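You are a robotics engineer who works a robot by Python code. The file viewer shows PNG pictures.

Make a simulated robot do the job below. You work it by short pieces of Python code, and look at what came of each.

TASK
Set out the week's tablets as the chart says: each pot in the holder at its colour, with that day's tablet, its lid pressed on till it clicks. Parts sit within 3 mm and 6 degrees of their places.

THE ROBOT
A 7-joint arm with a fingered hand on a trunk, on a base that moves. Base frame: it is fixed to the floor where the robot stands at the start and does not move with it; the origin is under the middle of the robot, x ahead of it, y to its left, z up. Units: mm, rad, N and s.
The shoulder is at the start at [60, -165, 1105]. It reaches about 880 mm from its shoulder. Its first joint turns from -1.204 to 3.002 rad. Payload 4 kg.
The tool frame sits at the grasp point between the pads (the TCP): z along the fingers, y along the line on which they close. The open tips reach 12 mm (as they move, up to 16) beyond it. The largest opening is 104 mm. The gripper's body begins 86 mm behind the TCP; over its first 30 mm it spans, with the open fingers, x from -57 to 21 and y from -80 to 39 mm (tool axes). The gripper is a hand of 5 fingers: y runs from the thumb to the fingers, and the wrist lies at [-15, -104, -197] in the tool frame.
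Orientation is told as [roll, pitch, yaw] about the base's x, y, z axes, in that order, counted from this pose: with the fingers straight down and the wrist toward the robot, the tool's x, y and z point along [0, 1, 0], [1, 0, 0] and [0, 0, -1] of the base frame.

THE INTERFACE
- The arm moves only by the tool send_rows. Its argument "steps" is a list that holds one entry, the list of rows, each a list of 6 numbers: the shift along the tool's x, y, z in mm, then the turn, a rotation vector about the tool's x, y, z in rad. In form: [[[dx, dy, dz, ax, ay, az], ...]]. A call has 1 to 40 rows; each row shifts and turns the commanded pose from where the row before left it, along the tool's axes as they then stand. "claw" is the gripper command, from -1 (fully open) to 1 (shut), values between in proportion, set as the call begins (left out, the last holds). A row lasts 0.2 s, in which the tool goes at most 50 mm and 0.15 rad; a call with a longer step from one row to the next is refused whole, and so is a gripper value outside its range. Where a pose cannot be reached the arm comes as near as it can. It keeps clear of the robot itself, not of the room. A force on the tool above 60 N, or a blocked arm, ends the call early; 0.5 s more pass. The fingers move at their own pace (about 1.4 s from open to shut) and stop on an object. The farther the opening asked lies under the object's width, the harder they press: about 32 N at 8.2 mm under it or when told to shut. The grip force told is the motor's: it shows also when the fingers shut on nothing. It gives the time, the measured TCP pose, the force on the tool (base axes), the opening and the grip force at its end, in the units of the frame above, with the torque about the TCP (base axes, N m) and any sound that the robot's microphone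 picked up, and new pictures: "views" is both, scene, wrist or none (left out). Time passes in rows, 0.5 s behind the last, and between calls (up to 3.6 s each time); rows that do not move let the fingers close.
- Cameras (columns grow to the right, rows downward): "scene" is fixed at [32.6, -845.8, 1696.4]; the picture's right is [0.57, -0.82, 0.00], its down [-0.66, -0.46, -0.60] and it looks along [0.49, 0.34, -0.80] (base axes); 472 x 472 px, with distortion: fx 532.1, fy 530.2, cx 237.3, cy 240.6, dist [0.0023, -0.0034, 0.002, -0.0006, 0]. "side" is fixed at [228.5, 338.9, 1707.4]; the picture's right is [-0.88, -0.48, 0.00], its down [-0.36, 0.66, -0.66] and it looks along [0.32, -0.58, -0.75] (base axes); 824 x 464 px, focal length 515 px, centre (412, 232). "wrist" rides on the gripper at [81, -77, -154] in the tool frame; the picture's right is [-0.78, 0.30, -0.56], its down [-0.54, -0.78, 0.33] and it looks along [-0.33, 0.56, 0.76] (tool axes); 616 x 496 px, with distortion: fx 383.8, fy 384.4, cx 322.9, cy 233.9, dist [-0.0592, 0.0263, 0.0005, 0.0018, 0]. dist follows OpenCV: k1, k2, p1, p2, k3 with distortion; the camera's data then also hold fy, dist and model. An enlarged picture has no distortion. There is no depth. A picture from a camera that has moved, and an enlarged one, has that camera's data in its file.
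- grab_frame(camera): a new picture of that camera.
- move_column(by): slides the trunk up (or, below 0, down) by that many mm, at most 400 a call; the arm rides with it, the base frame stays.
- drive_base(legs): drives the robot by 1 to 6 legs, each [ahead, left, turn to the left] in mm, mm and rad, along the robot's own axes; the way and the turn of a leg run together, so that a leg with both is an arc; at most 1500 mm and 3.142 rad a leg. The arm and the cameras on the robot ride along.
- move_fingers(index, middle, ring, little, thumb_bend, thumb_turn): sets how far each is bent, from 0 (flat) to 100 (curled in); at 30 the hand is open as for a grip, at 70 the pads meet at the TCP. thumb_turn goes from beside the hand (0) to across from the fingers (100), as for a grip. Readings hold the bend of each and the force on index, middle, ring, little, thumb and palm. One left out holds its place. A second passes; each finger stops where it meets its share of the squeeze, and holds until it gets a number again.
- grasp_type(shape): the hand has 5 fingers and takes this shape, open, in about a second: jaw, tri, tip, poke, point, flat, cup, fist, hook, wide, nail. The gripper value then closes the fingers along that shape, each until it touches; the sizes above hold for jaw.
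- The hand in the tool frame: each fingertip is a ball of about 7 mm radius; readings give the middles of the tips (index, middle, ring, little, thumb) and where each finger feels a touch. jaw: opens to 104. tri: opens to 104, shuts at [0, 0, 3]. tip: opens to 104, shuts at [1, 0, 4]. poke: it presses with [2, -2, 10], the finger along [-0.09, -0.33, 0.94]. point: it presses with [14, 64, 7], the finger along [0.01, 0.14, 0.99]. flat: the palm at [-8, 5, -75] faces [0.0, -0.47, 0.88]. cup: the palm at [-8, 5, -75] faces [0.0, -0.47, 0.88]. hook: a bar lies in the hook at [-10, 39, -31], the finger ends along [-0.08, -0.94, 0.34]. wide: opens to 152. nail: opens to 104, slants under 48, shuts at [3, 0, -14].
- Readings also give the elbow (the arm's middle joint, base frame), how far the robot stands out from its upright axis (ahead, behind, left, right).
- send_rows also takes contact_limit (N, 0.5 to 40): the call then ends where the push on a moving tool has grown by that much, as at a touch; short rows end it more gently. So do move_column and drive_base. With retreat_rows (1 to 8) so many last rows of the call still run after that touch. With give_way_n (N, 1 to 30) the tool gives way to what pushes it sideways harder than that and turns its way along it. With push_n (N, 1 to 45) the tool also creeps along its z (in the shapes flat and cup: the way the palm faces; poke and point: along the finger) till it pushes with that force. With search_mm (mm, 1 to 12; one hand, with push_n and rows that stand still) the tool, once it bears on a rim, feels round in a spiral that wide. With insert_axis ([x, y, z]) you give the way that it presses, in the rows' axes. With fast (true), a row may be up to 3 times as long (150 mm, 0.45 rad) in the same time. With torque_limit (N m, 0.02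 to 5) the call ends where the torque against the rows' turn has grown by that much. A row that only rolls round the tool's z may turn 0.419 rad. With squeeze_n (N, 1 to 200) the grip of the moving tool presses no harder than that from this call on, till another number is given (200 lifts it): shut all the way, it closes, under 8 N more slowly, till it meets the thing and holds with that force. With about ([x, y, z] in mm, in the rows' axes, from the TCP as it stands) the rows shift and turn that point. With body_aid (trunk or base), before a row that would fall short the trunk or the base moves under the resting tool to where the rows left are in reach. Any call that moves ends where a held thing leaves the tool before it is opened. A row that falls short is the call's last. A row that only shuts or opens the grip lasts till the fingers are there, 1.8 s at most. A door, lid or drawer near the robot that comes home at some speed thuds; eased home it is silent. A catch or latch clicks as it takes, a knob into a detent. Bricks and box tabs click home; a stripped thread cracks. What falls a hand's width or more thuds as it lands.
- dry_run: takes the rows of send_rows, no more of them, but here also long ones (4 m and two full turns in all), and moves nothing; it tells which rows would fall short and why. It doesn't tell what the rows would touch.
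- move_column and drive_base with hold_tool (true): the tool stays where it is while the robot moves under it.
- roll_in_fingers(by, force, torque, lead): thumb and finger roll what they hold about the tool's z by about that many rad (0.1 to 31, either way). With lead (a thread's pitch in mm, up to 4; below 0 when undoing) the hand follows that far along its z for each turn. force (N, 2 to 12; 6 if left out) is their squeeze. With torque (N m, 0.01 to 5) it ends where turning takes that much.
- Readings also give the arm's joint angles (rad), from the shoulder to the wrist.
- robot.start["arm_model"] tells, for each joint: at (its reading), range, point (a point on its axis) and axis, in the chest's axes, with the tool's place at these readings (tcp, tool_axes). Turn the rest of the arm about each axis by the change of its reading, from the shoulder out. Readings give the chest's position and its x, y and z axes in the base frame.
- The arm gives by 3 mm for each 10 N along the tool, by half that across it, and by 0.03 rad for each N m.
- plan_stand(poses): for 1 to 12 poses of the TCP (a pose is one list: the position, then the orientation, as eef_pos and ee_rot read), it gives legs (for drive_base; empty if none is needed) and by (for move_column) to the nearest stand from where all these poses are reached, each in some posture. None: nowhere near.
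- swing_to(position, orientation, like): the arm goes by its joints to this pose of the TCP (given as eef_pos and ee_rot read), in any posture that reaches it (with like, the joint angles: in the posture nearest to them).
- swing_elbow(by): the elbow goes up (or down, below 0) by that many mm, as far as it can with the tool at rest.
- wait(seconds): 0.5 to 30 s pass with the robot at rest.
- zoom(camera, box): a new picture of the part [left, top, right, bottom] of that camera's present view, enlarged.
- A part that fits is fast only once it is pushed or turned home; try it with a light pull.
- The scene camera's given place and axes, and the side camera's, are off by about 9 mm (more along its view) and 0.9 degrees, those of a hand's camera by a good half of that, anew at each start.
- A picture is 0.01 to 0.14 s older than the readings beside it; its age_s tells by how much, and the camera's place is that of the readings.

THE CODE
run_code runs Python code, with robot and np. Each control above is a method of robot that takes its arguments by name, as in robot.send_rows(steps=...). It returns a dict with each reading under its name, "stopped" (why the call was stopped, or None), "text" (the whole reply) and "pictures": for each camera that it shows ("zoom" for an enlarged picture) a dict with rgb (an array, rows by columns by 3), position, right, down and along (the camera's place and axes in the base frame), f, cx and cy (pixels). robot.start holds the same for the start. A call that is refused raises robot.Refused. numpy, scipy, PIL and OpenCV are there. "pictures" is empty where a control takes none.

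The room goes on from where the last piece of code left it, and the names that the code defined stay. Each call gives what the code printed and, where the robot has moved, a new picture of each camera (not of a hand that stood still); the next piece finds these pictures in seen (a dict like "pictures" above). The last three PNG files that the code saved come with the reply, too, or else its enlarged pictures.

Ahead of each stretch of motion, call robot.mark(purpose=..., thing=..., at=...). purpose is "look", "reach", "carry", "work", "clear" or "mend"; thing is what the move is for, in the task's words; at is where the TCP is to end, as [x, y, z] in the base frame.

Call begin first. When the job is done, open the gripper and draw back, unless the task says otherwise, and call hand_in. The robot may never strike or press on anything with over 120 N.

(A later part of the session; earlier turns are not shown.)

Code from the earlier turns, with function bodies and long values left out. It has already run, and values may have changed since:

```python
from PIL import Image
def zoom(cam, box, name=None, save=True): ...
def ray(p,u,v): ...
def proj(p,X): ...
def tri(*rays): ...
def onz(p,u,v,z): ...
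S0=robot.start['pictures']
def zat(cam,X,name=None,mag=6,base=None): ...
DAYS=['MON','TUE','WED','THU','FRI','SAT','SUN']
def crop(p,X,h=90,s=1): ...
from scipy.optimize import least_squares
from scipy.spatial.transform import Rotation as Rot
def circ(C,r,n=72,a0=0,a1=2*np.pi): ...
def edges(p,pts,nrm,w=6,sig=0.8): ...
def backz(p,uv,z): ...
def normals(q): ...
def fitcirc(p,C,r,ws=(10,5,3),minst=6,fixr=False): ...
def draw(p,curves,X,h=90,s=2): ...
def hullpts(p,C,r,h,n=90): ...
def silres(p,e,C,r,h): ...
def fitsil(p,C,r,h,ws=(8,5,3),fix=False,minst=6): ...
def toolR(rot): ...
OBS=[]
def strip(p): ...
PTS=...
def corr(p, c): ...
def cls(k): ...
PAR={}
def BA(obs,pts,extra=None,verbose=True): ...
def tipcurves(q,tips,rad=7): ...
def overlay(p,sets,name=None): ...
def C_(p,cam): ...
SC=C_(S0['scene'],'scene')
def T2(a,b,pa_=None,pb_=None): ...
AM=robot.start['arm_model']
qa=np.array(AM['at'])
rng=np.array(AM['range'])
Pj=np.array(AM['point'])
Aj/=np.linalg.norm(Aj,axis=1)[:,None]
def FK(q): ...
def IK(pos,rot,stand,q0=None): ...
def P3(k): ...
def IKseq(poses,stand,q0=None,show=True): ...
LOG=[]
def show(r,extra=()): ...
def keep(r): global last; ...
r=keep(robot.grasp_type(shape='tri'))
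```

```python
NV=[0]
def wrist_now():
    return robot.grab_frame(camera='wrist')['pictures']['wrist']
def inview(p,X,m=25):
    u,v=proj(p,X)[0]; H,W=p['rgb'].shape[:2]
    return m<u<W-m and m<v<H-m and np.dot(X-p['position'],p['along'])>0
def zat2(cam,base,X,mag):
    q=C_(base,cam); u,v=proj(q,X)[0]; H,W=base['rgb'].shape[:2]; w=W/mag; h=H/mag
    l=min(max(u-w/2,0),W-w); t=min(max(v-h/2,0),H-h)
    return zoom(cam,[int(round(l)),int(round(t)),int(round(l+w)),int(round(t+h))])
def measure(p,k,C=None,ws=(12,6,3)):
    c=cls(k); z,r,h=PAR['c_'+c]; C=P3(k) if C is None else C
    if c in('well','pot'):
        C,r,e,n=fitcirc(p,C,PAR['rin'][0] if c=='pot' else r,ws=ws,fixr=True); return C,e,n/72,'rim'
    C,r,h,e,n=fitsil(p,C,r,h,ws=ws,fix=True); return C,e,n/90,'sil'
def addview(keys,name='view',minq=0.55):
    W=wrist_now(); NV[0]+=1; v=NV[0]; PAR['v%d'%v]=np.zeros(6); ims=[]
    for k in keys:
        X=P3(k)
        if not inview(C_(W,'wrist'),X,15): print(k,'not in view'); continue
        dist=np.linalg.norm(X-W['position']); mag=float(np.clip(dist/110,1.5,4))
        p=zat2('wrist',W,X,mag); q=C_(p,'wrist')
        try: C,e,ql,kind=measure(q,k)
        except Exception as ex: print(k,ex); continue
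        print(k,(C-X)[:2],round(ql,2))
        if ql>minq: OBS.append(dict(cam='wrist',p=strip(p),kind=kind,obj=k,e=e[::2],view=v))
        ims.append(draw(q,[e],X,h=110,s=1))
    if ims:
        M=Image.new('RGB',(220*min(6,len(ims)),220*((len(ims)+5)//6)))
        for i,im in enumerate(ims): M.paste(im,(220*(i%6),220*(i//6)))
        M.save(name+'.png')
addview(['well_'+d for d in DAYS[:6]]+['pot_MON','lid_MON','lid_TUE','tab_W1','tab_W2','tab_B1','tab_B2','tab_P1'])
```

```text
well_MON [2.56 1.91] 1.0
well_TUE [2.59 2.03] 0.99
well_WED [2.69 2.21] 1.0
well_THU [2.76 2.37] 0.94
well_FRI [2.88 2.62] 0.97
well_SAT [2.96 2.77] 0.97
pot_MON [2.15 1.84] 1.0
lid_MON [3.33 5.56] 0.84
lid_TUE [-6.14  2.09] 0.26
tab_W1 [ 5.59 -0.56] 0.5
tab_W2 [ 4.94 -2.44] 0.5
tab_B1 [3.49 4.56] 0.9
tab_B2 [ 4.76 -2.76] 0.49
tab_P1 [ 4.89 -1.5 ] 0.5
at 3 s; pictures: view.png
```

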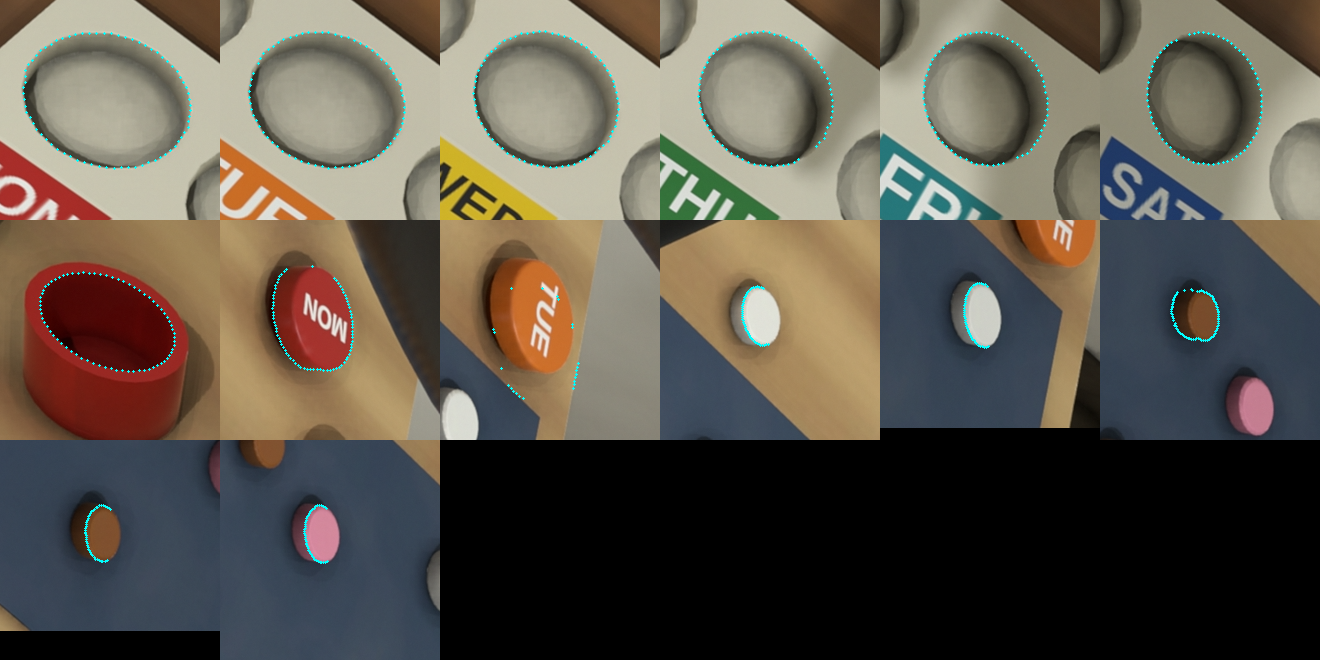

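```python
import inspect
PAR['v0']=np.zeros(6)
VS=np.array([.6,.6,.6,.0018,.0018,.0018])
def BA(obs,pts,extra=None,verbose=True,showk=None):
    keys=list(PAR); sizes=[len(PAR[k]) for k in keys]; idx=np.r_[0,np.cumsum(sizes)]
    def un(x): return {k:x[idx[i]:idx[i+1]] for i,k in enumerate(keys)}
    ki={k:list(range(idx[i],idx[i+1])) for i,k in enumerate(keys)}
    x0=np.concatenate([PAR[k] for k in keys]).astype(float)
    blocks=[]
    def mk(o):
        vk='v%s'%o.get('view'); ks=[o['cam'],'c_'+cls(o['obj']),o['obj'],'rin']+([vk] if vk in PAR else [])
        def f(P):
            q=corr(o['p'],P[o['cam']])
            if vk in P: q=corr(q,P[vk])
            z,r,h=P['c_'+cls(o['obj'])]; C=np.r_[P[o['obj']],z]
            if o['kind']=='rim':
                if o['obj'].startswith('pot'): r=P['rin'][0]
                X=backz(q,o['e'],z); return (np.hypot(X[:,0]-C[0],X[:,1]-C[1])-r)/0.5
            return silres(q,o['e'],C,r,h)/0.9
        return ks,f
    for o in obs: blocks.append(mk(o))
    def mkp(o):
        def f(P):
            q=corr(o['p'],P[o['cam']]); oo,d=ray(q,*o['uv']); return np.cross(o['X']-oo,d)/o['s']
        return [o['cam']],f
    for o in pts: blocks.append(mkp(o))
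    for c,s in (('scene',1),('side',1),('wrist',0.7)): blocks.append(([c],lambda P,c=c,s=s:P[c]/(s*np.array([6,6,9,.011,.011,.011]))))
    for k in keys:
        if k[0]=='v': blocks.append(([k],lambda P,k=k:P[k]/VS))
    for b in (extra or []): blocks.append(b)
    x=x0.copy()
    for it in range(4):
        H=np.eye(len(x))*1e-5; g=np.zeros(len(x)); cost=0
        for ks,f in blocks:
            r0=np.atleast_1d(f(un(x))); ii=sum((ki[k] for k in ks),[]); J=np.zeros((len(r0),len(ii)))
            for j,i in enumerate(ii):
                x[i]+=1e-5; J[:,j]=(np.atleast_1d(f(un(x)))-r0)/1e-5; x[i]-=1e-5
            H[np.ix_(ii,ii)]+=J.T@J; g[ii]+=J.T@r0; cost+=r0@r0/2
        x-=np.linalg.solve(H,g)
    P=un(x); SDv=un(np.sqrt(np.diag(np.linalg.inv(H))))
    PAR.update({k:v.copy() for k,v in P.items()})
    if verbose:
        print('cost',round(cost,1))
        for k in keys:
            if k in('scene','side','wrist') or k[0]=='v': print(k,P[k][:3],np.degrees(P[k][3:]).round(2).tolist(),SDv[k][:3])
            elif k[:2]=='c_' or k=='rin' or (showk and k in showk): print(k,P[k].round(2).tolist(),SDv[k])
BA(OBS,PTS,showk=['well_MON','well_SUN','pot_MON','pot_SUN','lid_TUE'])

# ---- motion helpers
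CMD=[np.array(last['eef_pos'],float),toolR(last['ee_rot'])]
def yawR(y): return toolR([0,0,y])
def sync(r=None):
    r=r or last; CMD[0]=np.array(r['eef_pos'],float); CMD[1]=toolR(r['ee_rot'])
def mkrows(P,Rs):
    p,R=CMD[0].copy(),CMD[1].copy(); rows=[]
    for pp,RR in zip(P,Rs):
        rows.append([float(v) for v in np.r_[R.T@(pp-p),Rot.from_matrix(R.T@RR).as_rotvec()]]); p,R=pp,RR
    return rows
def smooth(wps,R1=None,rad=40,vmax=44,acc=14,vend=5,rspan=(0.05,0.85)):
    W=[CMD[0]]+[np.array(w,float) for w in wps]; pts=[W[0]]
    for i in range(1,len(W)-1):
        a,b,c=W[i-1],W[i],W[i+1]; la_,lc=np.linalg.norm(a-b),np.linalg.norm(c-b)
        rr=rad[i-1] if hasattr(rad,'__len__') else rad
        r1=min(rr,la_*(1 if i==1 else .5)); r2=min(rr,lc*(1 if i==len(W)-2 else .5))
        p0=b+(a-b)/la_*r1; p2=b+(c-b)/lc*r2
        for t in np.linspace(0,1,12): pts.append((1-t)**2*p0+2*t*(1-t)*b+t*t*p2)
    pts.append(W[-1]); pts=np.array(pts); L=np.r_[0,np.cumsum(np.linalg.norm(np.diff(pts,axis=0),axis=1))]; Lt=L[-1]
    R0_=CMD[1]; R1=R0_ if R1 is None else R1; rv=Rot.from_matrix(R0_.T@R1).as_rotvec()
    for n in range(1,60):
        k=np.arange(n); v=np.minimum(np.minimum(acc*(k+0.7),vend+acc*(n-1-k)),vmax)
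        if v.sum()<Lt: continue
        s=np.cumsum(v)/v.sum(); u=np.clip((s-rspan[0])/(rspan[1]-rspan[0]),0,1); u=0.5*u+0.5*u*u*(3-2*u)
        if np.diff(np.r_[0,u]).max()*np.linalg.norm(rv)<0.14: break
    P=np.c_[[np.interp(s*Lt,L,pts[:,j]) for j in range(3)]].T
    return P,[R0_@Rot.from_rotvec(rv*a).as_matrix() for a in u]
def run(P,Rs,hold=0,dry=True,**kw):
    rows=mkrows(P,Rs)+[[0.]*6]*hold
    if dry:
        d=robot.dry_run(steps=[rows])
        global lastdry; lastdry=d
        if 'short' in d['text'] and 'no row' not in d['text'].lower() and 'none' not in d['text'].lower(): raise RuntimeError(d['text'])
    r=keep(robot.send_rows(steps=[rows],**kw))
    if r['stopped']: sync(r)
    elif len(P): CMD[0],CMD[1]=np.array(P[-1]),Rs[-1]
    return r
def go(wps,yaw=None,R=None,hold=0,rad=40,vmax=44,acc=14,vend=5,rspan=(0.05,0.85),dry=True,**kw):
    P,Rs=smooth(wps,yawR(yaw) if yaw is not None else R,rad,vmax,acc,vend,rspan)
    r=run(P,Rs,hold,dry,**kw); show(r); print('   err',np.array(r['eef_pos'])-P[-1],'rows',len(P)); return r
def claw(w): return float(np.clip(1-2*w/104,-1,1))
X=P3('pot_MON')
P,Rs=smooth([X+[0,0,90],X+[0,0,30]],yawR(0),rad=60)
print(P); print(robot.dry_run(steps=[mkrows(P,Rs)])['text'])
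```

```text
cost 91.3
scene [-5.61 -2.31 -9.87] [0.09, -0.97, 0.42] [2.08 1.22 3.2 ]
side [ 4.03 -0.03 -8.97] [0.15, 0.35, 0.07] [2.54 1.41 3.45]
wrist [-0.84  6.95  3.39] [-1.05, 0.09, 0.02] [0.53 0.64 1.11]
well_MON [569.29, -170.36] [1.51 1.1 ]
well_SUN [539.96, -469.02] [1.21 1.14]
pot_MON [678.92, -56.16] [2.04 1.54]
pot_SUN [876.47, 130.2] [3.01 2.39]
lid_TUE [509.94, -827.52] [1.67 2.28]
c_well [804.25, 20.73, 0.0] [  1.68   0.08 316.23]
c_pot [818.78, 19.86, 29.19] [1.64 0.09 0.17]
c_lid [803.29, 20.32, 9.23] [1.71 0.1  0.18]
c_tabW [796.72, 10.32, 6.15] [1.73 0.1  0.26]
c_tabB [798.28, 7.83, 7.59] [1.73 0.11 0.33]
c_tabP [797.32, 8.9, 5.96] [1.72 0.11 0.37]
rin [16.34] [0.07]
v1 [ 0.41  0.41 -0.94] [-0.1, 0.07, 0.0] [0.51 0.54 0.47]
v0 [-0.19 -0.17  0.79] [0.04, -0.03, -0.01] [0.51 0.51 0.46]
[[ 452.38 -302.41 1064.75]
 [ 466.65 -286.9  1054.93]
 [ 489.31 -262.27 1039.33]
 [ 515.69 -233.59 1021.16]
 [ 542.07 -204.91 1003.  ]
 [ 568.45 -176.24  984.84]
 [ 594.83 -147.56  966.68]
 [ 621.22 -118.88  948.51]
 [ 647.48  -90.33  930.01]
 [ 668.96  -66.99  901.63]
 [ 677.29  -57.93  872.06]
 [ 678.78  -56.31  853.67]
 [ 678.92  -56.16  848.78]]
every row is in reach
fingertips at the last pose, as now bent (base frame): [[736.0, -47.0, 845.0], [737.0, -65.0, 844.0], [671.0, -81.0, 900.0], [669.0, -92.0, 905.0], [619.0, -56.0, 846.0]]
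at 3 s; pictures: scene, wrist, side
```

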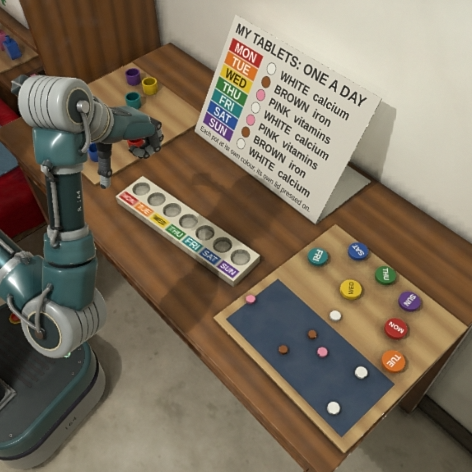

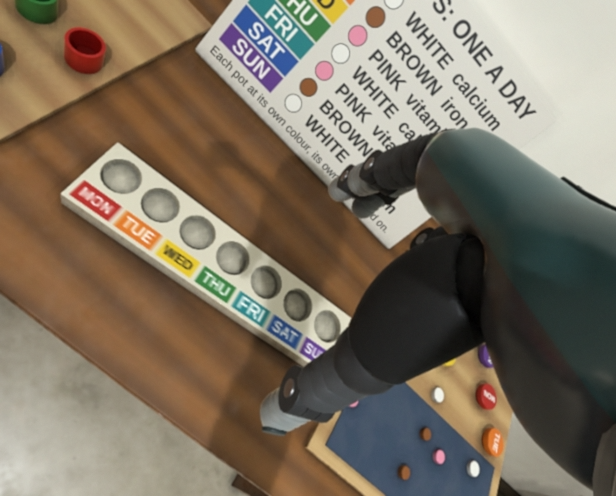

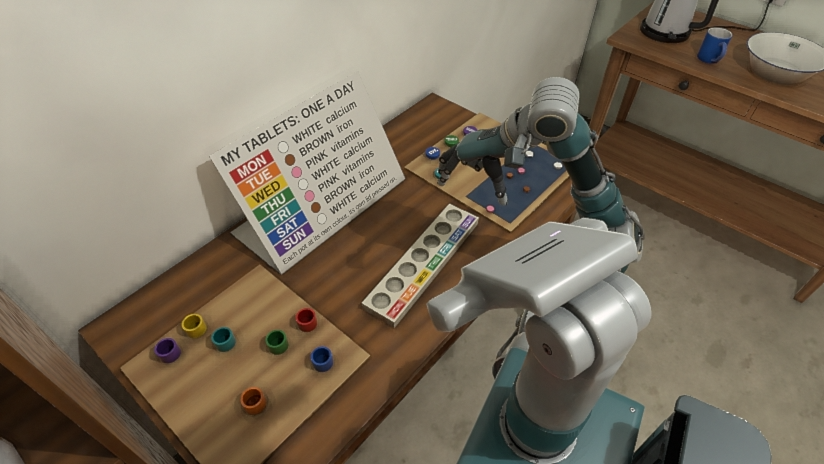

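```python
def run(P,Rs,hold=0,dry=True,**kw):
    rows=mkrows(P,Rs)+[[0.]*6]*hold
    if dry:
        d=robot.dry_run(steps=[rows])
        if 'every row is in reach' not in d['text']: raise RuntimeError(d['text'])
    r=keep(robot.send_rows(steps=[rows],**kw))
    if r['stopped']: sync(r)
    elif len(P): CMD[0],CMD[1]=np.array(P[-1]),Rs[-1]
    return r
robot.mark(purpose='reach',thing='red pot (MON)',at=[679,-56,818])
r=go([X+[0,0,90],X+[0,0,30]],yaw=0,rad=60,claw=claw(64)); print(r['text'])
addview(['pot_MON','pot_THU','pot_SAT','pot_FRI','pot_WED','pot_SUN','pot_TUE','well_MON','well_TUE','well_WED','well_THU'])
```

```text
t 6.6 pos [679.2, -55.8, 848.7] rot [0.002, 0.002, 0.0] F [0.6, -0.1, -0.2] w 64.1 gf 0.2 stopped None
   err [ 0.28  0.36 -0.08] rows 13
clock: 6.6
eef_pos: [679.2, -55.8, 848.7]
ee_rot: [0.002, 0.002, 0.0]
ft_force: [0.6, -0.1, -0.2]
wrist_torque: [-0.01, 0.01, 0.0]
gripper_width: 64.1
grip_force: 0.2
shape: tri
bend: [46.0, 45.0, 95.0, 96.0, 46.0, 99.0]
finger forces: [0.0, 0.1, 0.1, 0.0, 0.0, 0.0]
fingertips: [[9.2, 37.6, 3.7], [-7.9, 38.7, 3.8], [-24.8, -7.7, -55.5], [-37.3, -7.7, -61.9], [0.3, -40.4, 3.2]]
joint angles: [-1.038, 2.344, 0.712, 2.093, 0.894, -0.853, 1.595]
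elbow: [433.3, -300.2, 1217.8]
joints allow a turn about the tool's z of: [0.698, -0.524]
trunk travel left (down, up): [-600.0, 310.0]
robot x, y, heading: [147.2, 101.0, -0.004]
stands out: [598.0, 240.0, 240.0, 481.0]
chest position: [154.3, 96.2, 1105.0]
chest axes: [[1.0, 0.0, -0.0024], [0.0, 1.0, 0.0027], [0.0024, -0.0027, 1.0]]
pot_MON [ 1.57 -4.92] 0.17
pot_THU [-0.72  0.26] 1.0
pot_SAT [-0.33  0.31] 1.0
pot_FRI [-0.86  0.21] 1.0
pot_WED not in view
pot_SUN not in view
pot_TUE not in view
well_MON not in view
well_TUE not in view
well_WED not in view
well_THU not in view
at 7 s; pictures: scene, wrist, side, view.png
```

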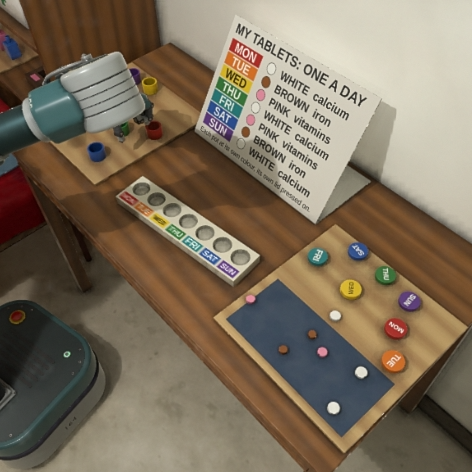

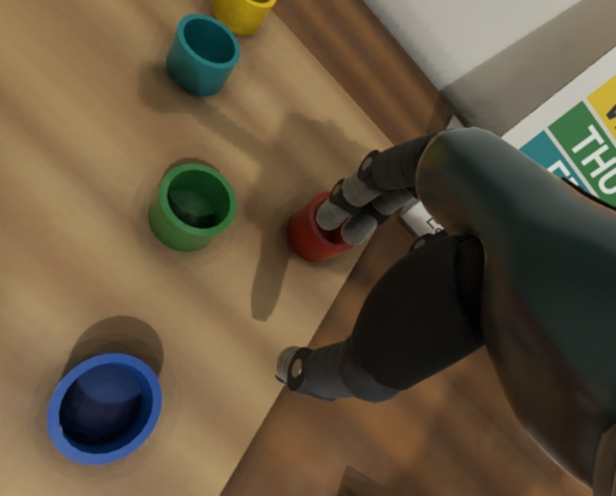

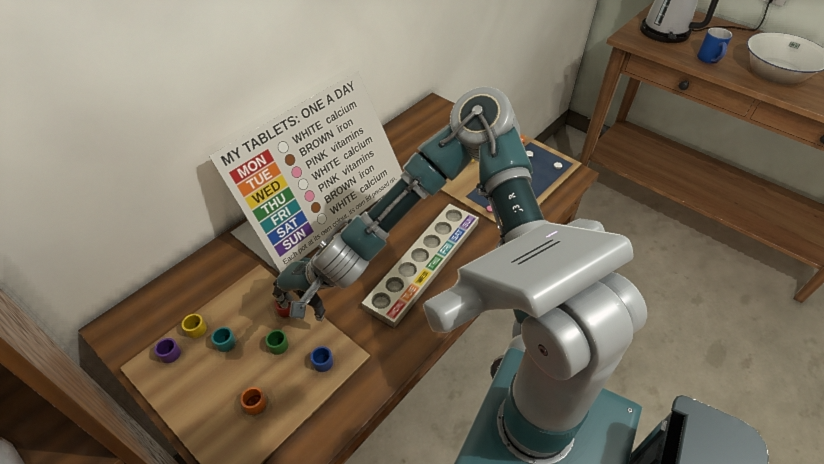

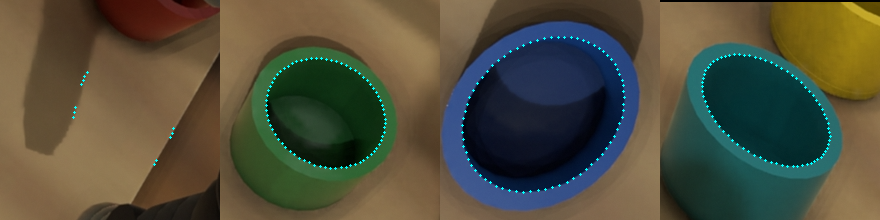

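```python
a=zoom('scene',[95,85,195,185],'a'); b=zoom('side',[215,265,375,355],'b'); c=zoom('wrist',[230,150,430,310],'c')
for k in ['well_'+d for d in DAYS]+['pot_'+d for d in DAYS[1:]]:
    out=[]
    for cam in ('scene','side'):
        q=C_(zat2(cam,S0[cam],P3(k),6),cam)
        try: C,e,ql,_=measure(q,k); out.append(((C-P3(k))[:2].round(1).tolist(),round(ql,2)))
        except Exception as ex: out.append(None)
    print(k,out)
```

```text
well_MON [([0.1, 0.0], np.float64(0.96)), ([0.1, -0.1], np.float64(1.0))]
well_TUE [([0.1, -0.1], np.float64(0.99)), ([0.1, -0.1], np.float64(0.99))]
well_WED [([0.0, 0.0], np.float64(0.99)), ([-0.0, -0.1], np.float64(0.97))]
well_THU [([-0.0, -0.1], np.float64(1.0)), ([0.0, -0.0], np.float64(1.0))]
well_FRI [([-0.0, -0.1], np.float64(0.99)), ([0.0, 0.1], np.float64(1.0))]
well_SAT [([0.0, 0.1], np.float64(1.0)), ([0.0, 0.0], np.float64(1.0))]
well_SUN [([-0.0, 0.1], np.float64(1.0)), ([-0.1, 0.1], np.float64(1.0))]
pot_TUE [([3.8, -1.1], np.float64(0.17)), ([-0.0, 0.0], np.float64(1.0))]
pot_WED [([0.0, 0.2], np.float64(1.0)), ([-0.0, 0.0], np.float64(1.0))]
pot_THU [([-0.0, -0.1], np.float64(0.26)), ([-0.1, -0.0], np.float64(1.0))]
pot_FRI [([4.2, 8.3], np.float64(0.17)), ([-0.0, -0.0], np.float64(1.0))]
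pot_SAT [([0.0, 0.1], np.float64(1.0)), ([-0.0, 0.0], np.float64(1.0))]
pot_SUN [([3.6, -0.4], np.float64(0.32)), ([0.0, 0.0], np.float64(1.0))]
at 7 s; pictures: a.png, b.png, c.png
```

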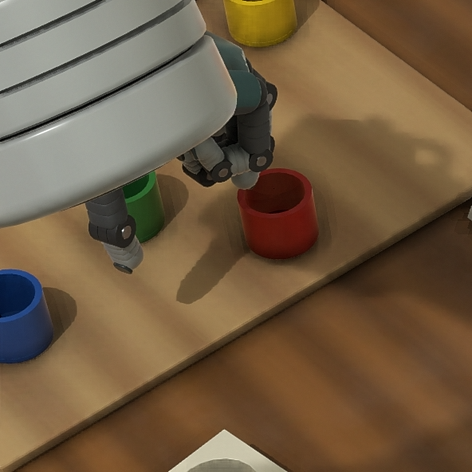

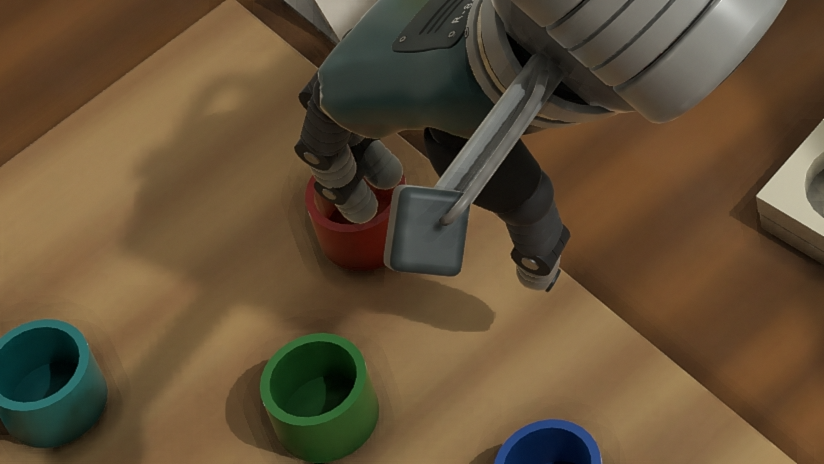

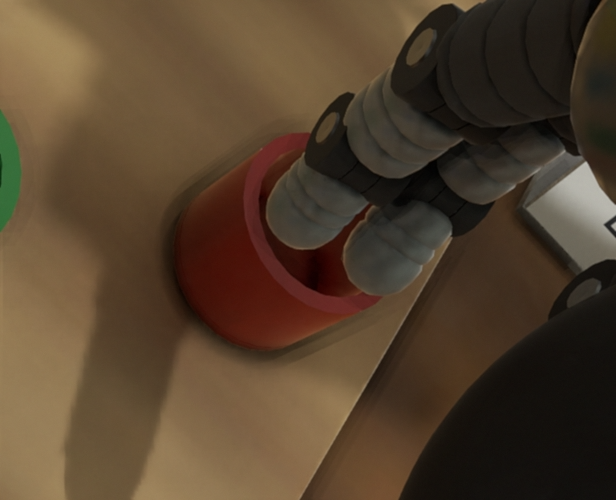

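```python
q_=C_(a,'scene'); C0=onz(q_,276,190,PAR['c_pot'][0]); C,e,ql,_=measure(q_,'pot_MON',C0,ws=(6,4,3)); print('red pot now',C,ql)
OBS=[o for o in OBS if o['obj']!='pot_MON']
OBS.append(dict(cam='scene',p=strip(a),kind='rim',obj='pot_MON',e=e[::2])); PAR['pot_MON']=C[:2].copy()
BA(OBS,PTS,showk=['well_MON','well_SUN','pot_MON','pot_SUN','lid_TUE'])
def stand_now(r=None):
    r=r or last; return np.array(r['chest position']),np.array(r['chest axes']).T
def FKw(q,st):
    p,R,pts=FK(q); return st[1]@p+st[0], st[1]@R, pts@st[1].T+st[0]
def Jac(q,st):
    p,R,_=FKw(q,st); J=np.zeros((6,7))
    for i in range(7):
        d=q.copy(); d[i]+=1e-5; p2,R2,_=FKw(d,st); J[:,i]=np.r_[p2-p,200*Rot.from_matrix(R2@R.T).as_rotvec()]/1e-5
    return J,p,R
def simpath(q,P,Rs,st,verbose=True):
    q=np.array(q,float); Q=[q.copy()]; p0,R0_,_=FKw(q,st)
    for pp,RR in zip(P,Rs):
        for it in range(12):
            J,p,R=Jac(q,st); e=np.r_[pp-p,200*Rot.from_matrix(RR@R.T).as_rotvec()]
            n=np.linalg.norm(e)
            if n<0.05: break
            e*=min(1,12/n); q=np.clip(q+J.T@np.linalg.solve(J@J.T+np.eye(6)*4,e),rng[:,0],rng[:,1])
        Q.append(q.copy())
        if verbose: print(pp.round(0),q,'dq',np.abs(Q[-1]-Q[-2]).max().round(2),'err',round(n,1),'elb',FKw(q,st)[2][3].round(0))
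    return np.array(Q)
st=stand_now()
Q=simpath(LOG[1]['joint angles'],P,Rs,st)
print('actual',last['joint angles'], FKw(np.array(last['joint angles']),st)[0])
```

```text
red pot now [739.12 -63.42 818.78] 0.7916666666666666
cost 92.3
scene [ -5.26  -2.07 -10.02] [0.09, -0.99, 0.4] [1.49 1.14 1.68]
side [ 4.32  0.18 -9.24] [0.15, 0.34, 0.05] [1.41 1.33 1.62]
wrist [-0.69  6.72  3.41] [-1.1, 0.05, -0.02] [0.5  0.57 1.09]
well_MON [569.06, -170.27] [0.78 0.72]
well_SUN [539.85, -469.04] [0.78 0.82]
pot_MON [738.9, -63.19] [0.99 0.89]
pot_SUN [876.2, 130.55] [1.29 1.13]
lid_TUE [509.98, -827.68] [1.12 1.25]
c_well [803.94, 20.73, 0.0] [  1.03   0.04 316.23]
c_pot [818.47, 19.86, 29.21] [1.03 0.06 0.14]
c_lid [802.99, 20.32, 9.23] [1.07 0.07 0.18]
c_tabW [796.44, 10.33, 6.15] [1.07 0.09 0.26]
c_tabB [798.0, 7.83, 7.59] [1.07 0.1  0.33]
c_tabP [797.02, 8.9, 5.96] [1.07 0.11 0.37]
rin [16.34] [0.03]
v1 [ 0.27  0.31 -0.76] [-0.11, 0.06, -0.01] [0.45 0.47 0.4 ]
v0 [-0.16 -0.04  0.8 ] [0.06, -0.04, -0.0] [0.51 0.49 0.45]
v2 [ 0.16 -0.13 -0.18] [-0.0, 0.01, 0.0] [0.55 0.52 0.52]
[ 452. -302. 1065.] [-0.25  1.17  1.24  2.23  1.56 -1.96  0.3 ] dq 0.02 err 0.0 elb [ 191. -385.  991.]
[ 467. -287. 1055.] [-0.26  1.18  1.18  2.26  1.54 -1.9   0.35] dq 0.06 err 0.0 elb [ 191. -386.  994.]
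[ 489. -262. 1039.] [-0.29  1.22  1.08  2.31  1.5  -1.8   0.43] dq 0.11 err 0.0 elb [ 193. -389. 1005.]
[ 516. -234. 1021.] [-0.32  1.29  0.96  2.35  1.44 -1.66  0.54] dq 0.14 err 0.0 elb [ 200. -396. 1028.]
[ 542. -205. 1003.] [-0.36  1.41  0.82  2.36  1.38 -1.5   0.67] dq 0.16 err 0.0 elb [ 212. -402. 1063.]
[ 568. -176.  985.] [-0.42  1.58  0.71  2.35  1.32 -1.32  0.82] dq 0.18 err 0.0 elb [ 234. -404. 1114.]
[ 595. -148.  967.] [-0.52  1.78  0.66  2.32  1.27 -1.14  0.99] dq 0.2 err 0.0 elb [ 269. -394. 1170.]
[ 621. -119.  949.] [-0.65  1.97  0.67  2.28  1.2  -1.02  1.16] dq 0.19 err 0.0 elb [ 313. -373. 1210.]
[647. -90. 930.] [-0.78  2.13  0.71  2.21  1.14 -0.95  1.3 ] dq 0.16 err 0.0 elb [ 358. -346. 1231.]
[669. -67. 902.] [-0.9   2.24  0.74  2.14  1.06 -0.9   1.42] dq 0.13 err 0.0 elb [ 398. -322. 1231.]
[677. -58. 872.] [-1.    2.29  0.74  2.11  0.97 -0.88  1.51] dq 0.09 err 0.0 elb [ 419. -310. 1220.]
[679. -56. 854.] [-1.05  2.31  0.74  2.1   0.91 -0.87  1.55] dq 0.06 err 0.0 elb [ 428. -307. 1211.]
[679. -56. 849.] [-1.06  2.31  0.74  2.09  0.89 -0.87  1.56] dq 0.02 err 0.0 elb [ 430. -307. 1208.]
actual [-1.038, 2.344, 0.712, 2.093, 0.894, -0.853, 1.595] [679.11 -51.31 849.92]
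at 7 s; pictures: none, as the robot has not moved
```

```python
X=P3('pot_MON')
def drytest(wps,yaw):
    P,Rs=smooth(wps,yawR(yaw)); print(robot.dry_run(steps=[mkrows(P,Rs)])['text']); return P,Rs
P,Rs=drytest([X+[0,0,32],X+[0,0,-2]],0)
Q=simpath(last['joint angles'],P,Rs,st)
for k,y in (('pot_TUE',.2),('pot_WED',.5),('pot_SUN',.4),('pot_FRI',.2)):
    print(k); drytest([P3(k)+[0,0,50],P3(k)],y)
```

```text
every row is in reach
fingertips at the last pose, as now bent (base frame): [[776.0, -54.0, 812.0], [777.0, -71.0, 812.0], [731.0, -88.0, 871.0], [730.0, -100.0, 878.0], [698.0, -63.0, 813.0]]
[688. -57. 849.] [-1.04  2.34  0.71  2.06  0.91 -0.83  1.57] dq 0.03 err 0.0 elb [ 434. -299. 1216.]
[708. -60. 849.] [-1.05  2.37  0.71  1.98  0.95 -0.79  1.52] dq 0.08 err 0.0 elb [ 441. -292. 1217.]
[734. -63. 837.] [-1.1   2.41  0.71  1.88  0.97 -0.73  1.49] dq 0.1 err 0.0 elb [ 455. -281. 1210.]
[739. -63. 821.] [-1.15  2.42  0.71  1.85  0.94 -0.72  1.51] dq 0.04 err 0.0 elb [ 462. -278. 1200.]
[739. -63. 816.] [-1.15  2.43  0.71  1.85  0.92 -0.71  1.53] dq 0.02 err 0.8 elb [ 463. -276. 1199.]
pot_TUE
would fall short: row 5, 6, 7, 8 (row 5: joint 1, 2 at its end (1 is at the shoulder); short by 19.0 mm and 0.017 rad; another posture of the arm reaches the last pose; with body_aid the robot looks for a place from which the rows are in reach)
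fingertips at the last pose, as now bent (base frame): [[696.0, 146.0, 813.0], [700.0, 130.0, 813.0], [659.0, 104.0, 872.0], [660.0, 92.0, 879.0], [621.0, 122.0, 814.0]]
pot_WED
would fall short: row 5, 6, 7, 8, 9 (row 5: joint 1, 2 at its end (1 is at the shoulder); short by 20.0 mm and 0.052 rad; another posture of the arm reaches the last pose; with body_aid the robot looks for a place from which the rows are in reach)
fingertips at the last pose, as now bent (base frame): [[899.0, 90.0, 814.0], [908.0, 76.0, 814.0], [875.0, 39.0, 873.0], [880.0, 28.0, 880.0], [835.0, 45.0, 815.0]]
pot_SUN
would fall short: row 5, 6, 7, 8, 9, 10 (row 5: joint 1, 2 at its end (1 is at the shoulder); short by 36.0 mm and 0.07 rad; another posture of the arm reaches the last pose; with body_aid the robot looks for a place from which the rows are in reach)
fingertips at the last pose, as now bent (base frame): [[906.0, 154.0, 814.0], [914.0, 138.0, 814.0], [878.0, 105.0, 873.0], [882.0, 93.0, 880.0], [838.0, 115.0, 815.0]]
pot_FRI
would fall short: row 5, 6, 7 (row 5: joint 1, 2 at its end (1 is at the shoulder); short by 40.0 mm and 0.052 rad; another posture of the arm reaches the last pose; with body_aid the robot looks for a place from which the rows are in reach)
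fingertips at the last pose, as now bent (base frame): [[831.0, 76.0, 814.0], [836.0, 59.0, 814.0], [794.0, 33.0, 873.0], [795.0, 21.0, 880.0], [757.0, 51.0, 815.0]]
at 7 s; pictures: scene, wrist, side
```

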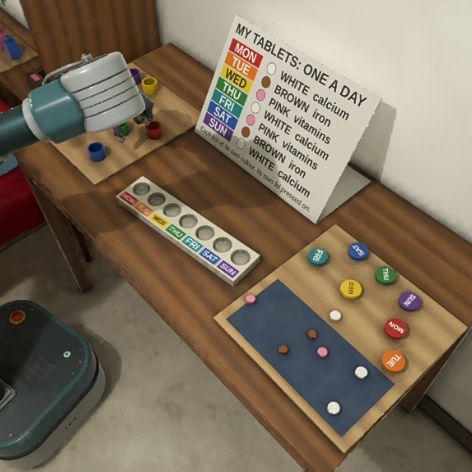

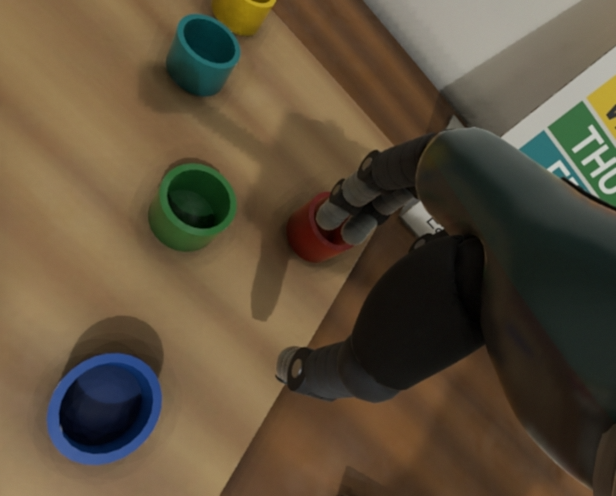

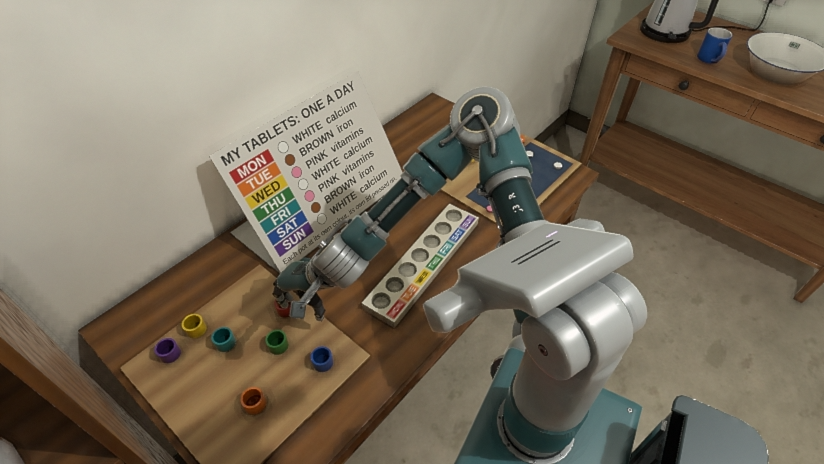

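```python
robot.mark(purpose='reach',thing='red pot (MON)',at=[739,-63,816])
r=go([X+[-12,1.4,30],X+[0,0,20]],yaw=0,rad=15)
def look(k,C=None,cam='wrist',ws=(12,6,3),name=None,mag=None):
    X=P3(k) if C is None else np.array(C,float)
    W=wrist_now() if cam=='wrist' else S0[cam]
    if mag is None: mag=float(np.clip(np.linalg.norm(X-W['position'])/110,1.5,4)) if cam=='wrist' else 6
    p=zat2(cam,W,X,mag); q=C_(p,cam)
    try: C,e,ql,kind=measure(q,k,X,ws)
    except Exception as ex: C,e,ql=X,np.zeros((0,2)),0
    im=draw(q,[e],X,h=130,s=2 if name else 1)
    if name: im.save(name+'.png')
    return C,ql,im,(p,e)
C,ql,im,_=look('pot_MON',name='a'); print(C,C-X,ql)
if ql>0.6 and np.linalg.norm(C-X)<4:
    r=go([np.r_[C[:2],X[2]-2.5]],yaw=0,acc=8,vend=4)
    C,ql,im,_=look('pot_MON',name='b'); print(C,C-X,ql)
```

```text
t 8.1 pos [737.2, -62.4, 838.6] rot [0.002, 0.002, 0.0] F [1.0, -0.1, -1.0] w 64.1 gf 0.1 stopped None
   err [-1.7   0.79  0.13] rows 5
[740.04 -63.15 818.47] [1.14 0.04 0.  ] 0.9722222222222222
t 9.2 pos [737.8, -63.2, 815.8] rot [0.002, 0.002, 0.0] F [0.4, 0.1, -0.5] w 64.1 gf 0.1 stopped None
   err [-2.24 -0.05 -0.17] rows 4
[738.31 -63.69 818.47] [-0.59 -0.5   0.  ] 0.8472222222222222
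at 9 s; pictures: scene, wrist, side, a.png, b.png
```

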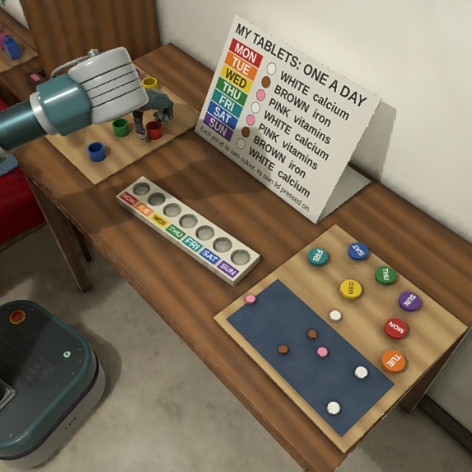

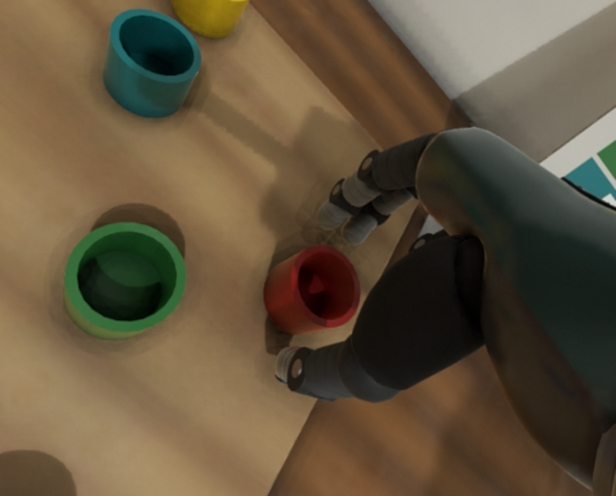

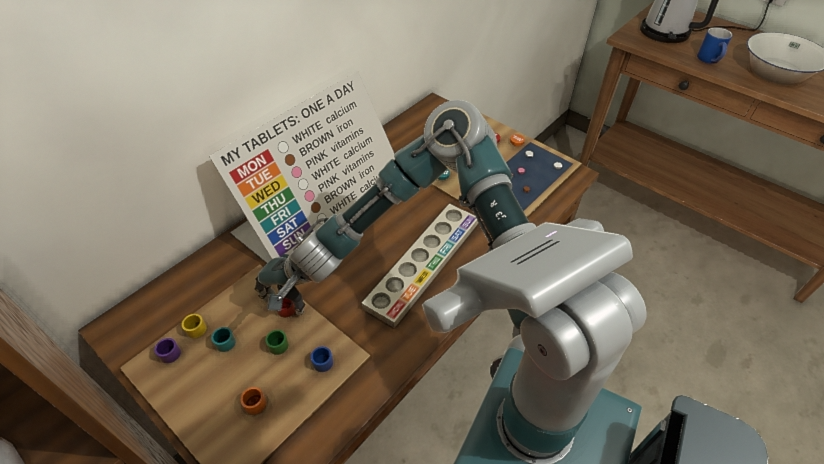

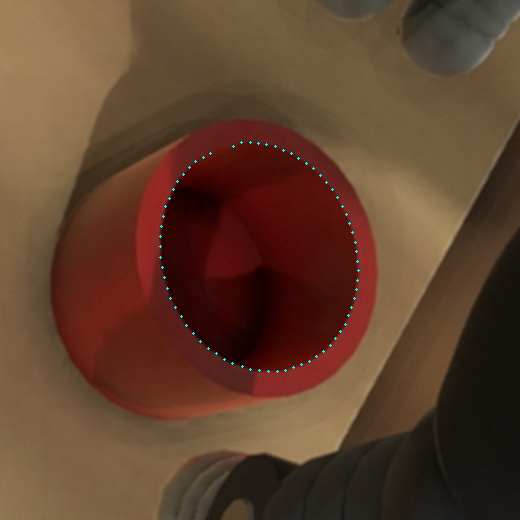

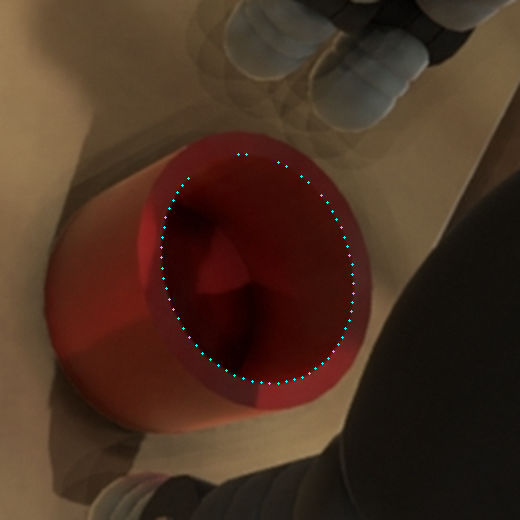

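```python
addview(['pot_MON','pot_THU','pot_FRI'])
r=run([],[],hold=1,dry=False,claw=1,squeeze_n=10); print(r['text'])
C,ql,im,_=look('pot_MON',name='b'); print(C,C-X,ql)
```

```text
pot_MON [-0.59 -0.5 ] 0.85
pot_THU [-0.74 -0.07] 1.0
pot_FRI [-0.09  0.05] 1.0
clock: 10.9
eef_pos: [737.8, -63.2, 815.8]
ee_rot: [0.002, 0.002, 0.0]
ft_force: [0.7, 0.1, -0.4]
mean force: [0.01, -0.06, 0.19]
wrist_torque: [-0.01, 0.01, -0.01]
gripper_width: 31.0
grip_force: 9.7
shape: tri
bend: [58.0, 59.0, 96.0, 97.0, 56.0, 100.0]
finger forces: [3.4, 2.1, 0.0, 0.1, 5.5, 0.0]
fingertips: [[8.8, 20.9, 3.9], [-9.1, 22.4, 3.8], [-26.3, -6.9, -56.1], [-35.4, -8.0, -62.4], [-0.1, -27.1, 2.8]]
touch: [[7.7, 16.0, 4.5], [-7.7, 16.8, 3.6], -, -, [1.5, -20.7, 3.2]]
joint angles: [-1.157, 2.436, 0.716, 1.847, 0.925, -0.719, 1.527]
elbow: [466.4, -276.9, 1199.1]
joints allow a turn about the tool's z of: [0.349, -0.524]
trunk travel left (down, up): [-600.0, 310.0]
robot x, y, heading: [147.2, 101.0, -0.004]
stands out: [647.0, 240.0, 240.0, 459.0]
chest position: [154.7, 96.3, 1105.0]
chest axes: [[1.0, 0.0, -0.0027], [0.0, 1.0, 0.0026], [0.0027, -0.0026, 1.0]]
[737.52 -63.71 818.47] [-1.38 -0.53  0.  ] 0.75
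at 11 s; pictures: scene, wrist, side, view.png, b.png
```

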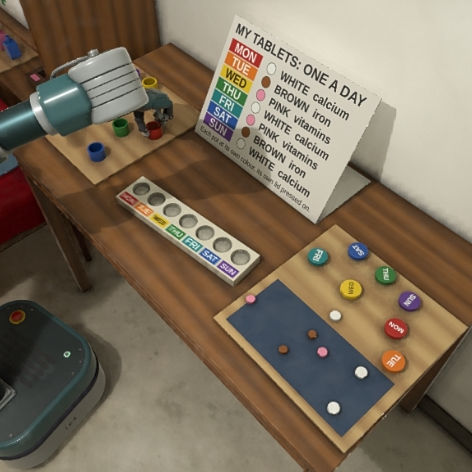

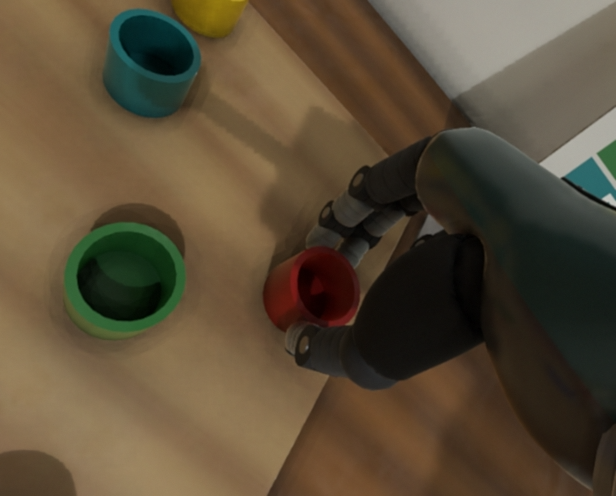

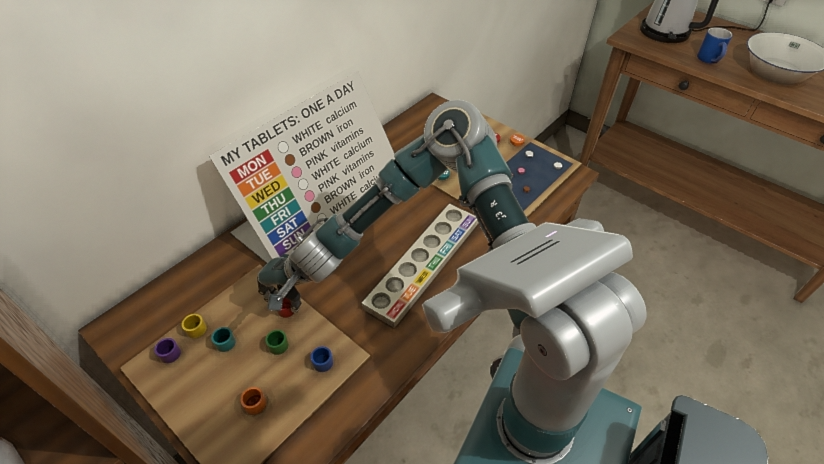

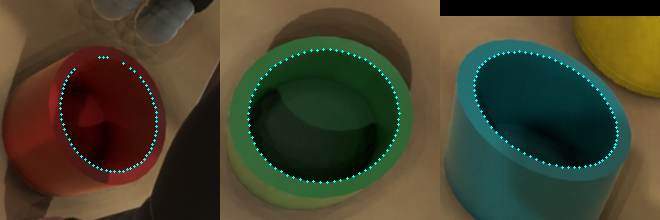

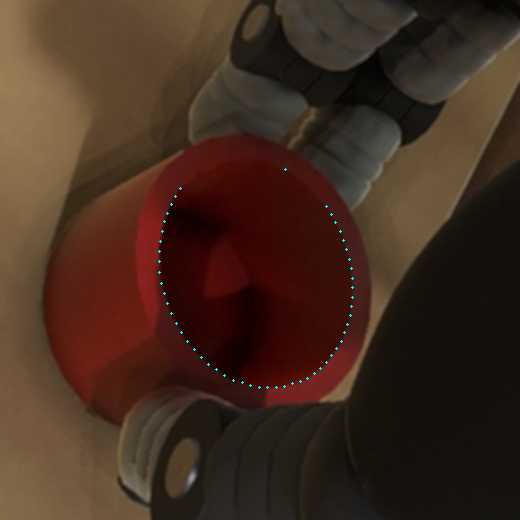

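```python
def tcp(r=None):
    r=r or last; return np.array(r['eef_pos'],float),toolR(r['ee_rot'])
def intool(C):
    p,R=tcp(); return R.T@(np.array(C)-p)
held=intool(C); print('pot rim centre in tool',held)
HY=np.arctan2(*(PAR['well_MON']-PAR['well_SUN'])[::-1])-np.pi/2; print('holder yaw',HY)
def tcp_for(C,held,yaw): return np.array(C)-yawR(yaw)@held
Wl=P3('well_MON'); HP=PAR['c_pot'][2]
T=tcp_for(Wl+[0,0,HP+8],held,HY)
robot.mark(purpose='carry',thing='red pot (MON)',at=list(map(float,T-[0,0,20])))
r=go([CMD[0]+[0,0,50],T+[0,0,26],T],yaw=HY,rad=[35,30],rspan=(.15,.85))
print(r['finger forces'],r['touch'])
zoom('wrist',[150,150,450,392],'a')
C,ql,im,_=look('well_MON',name='b'); print(C-Wl,ql)
```

```text
pot rim centre in tool [-0.51 -0.29 -2.68]
holder yaw -0.09746259450872508
t 13.1 pos [567.3, -170.7, 836.0] rot [0.004, 0.002, -0.093] F [-0.2, 0.3, -0.6] w 29.7 gf 10.0 stopped None
   err [-2.1  -0.9  -2.47] rows 9
[5.8, 3.9, 0.0, 0.1, 10.1, 0.0] [[7.9, 16.1, 4.5], [-7.1, 17.4, 4.2], None, None, [0.0, -21.0, 2.8]]
[ 0.36 -0.39  0.  ] 0.4861111111111111
at 13 s; pictures: scene, wrist, side, a.png, b.png
```

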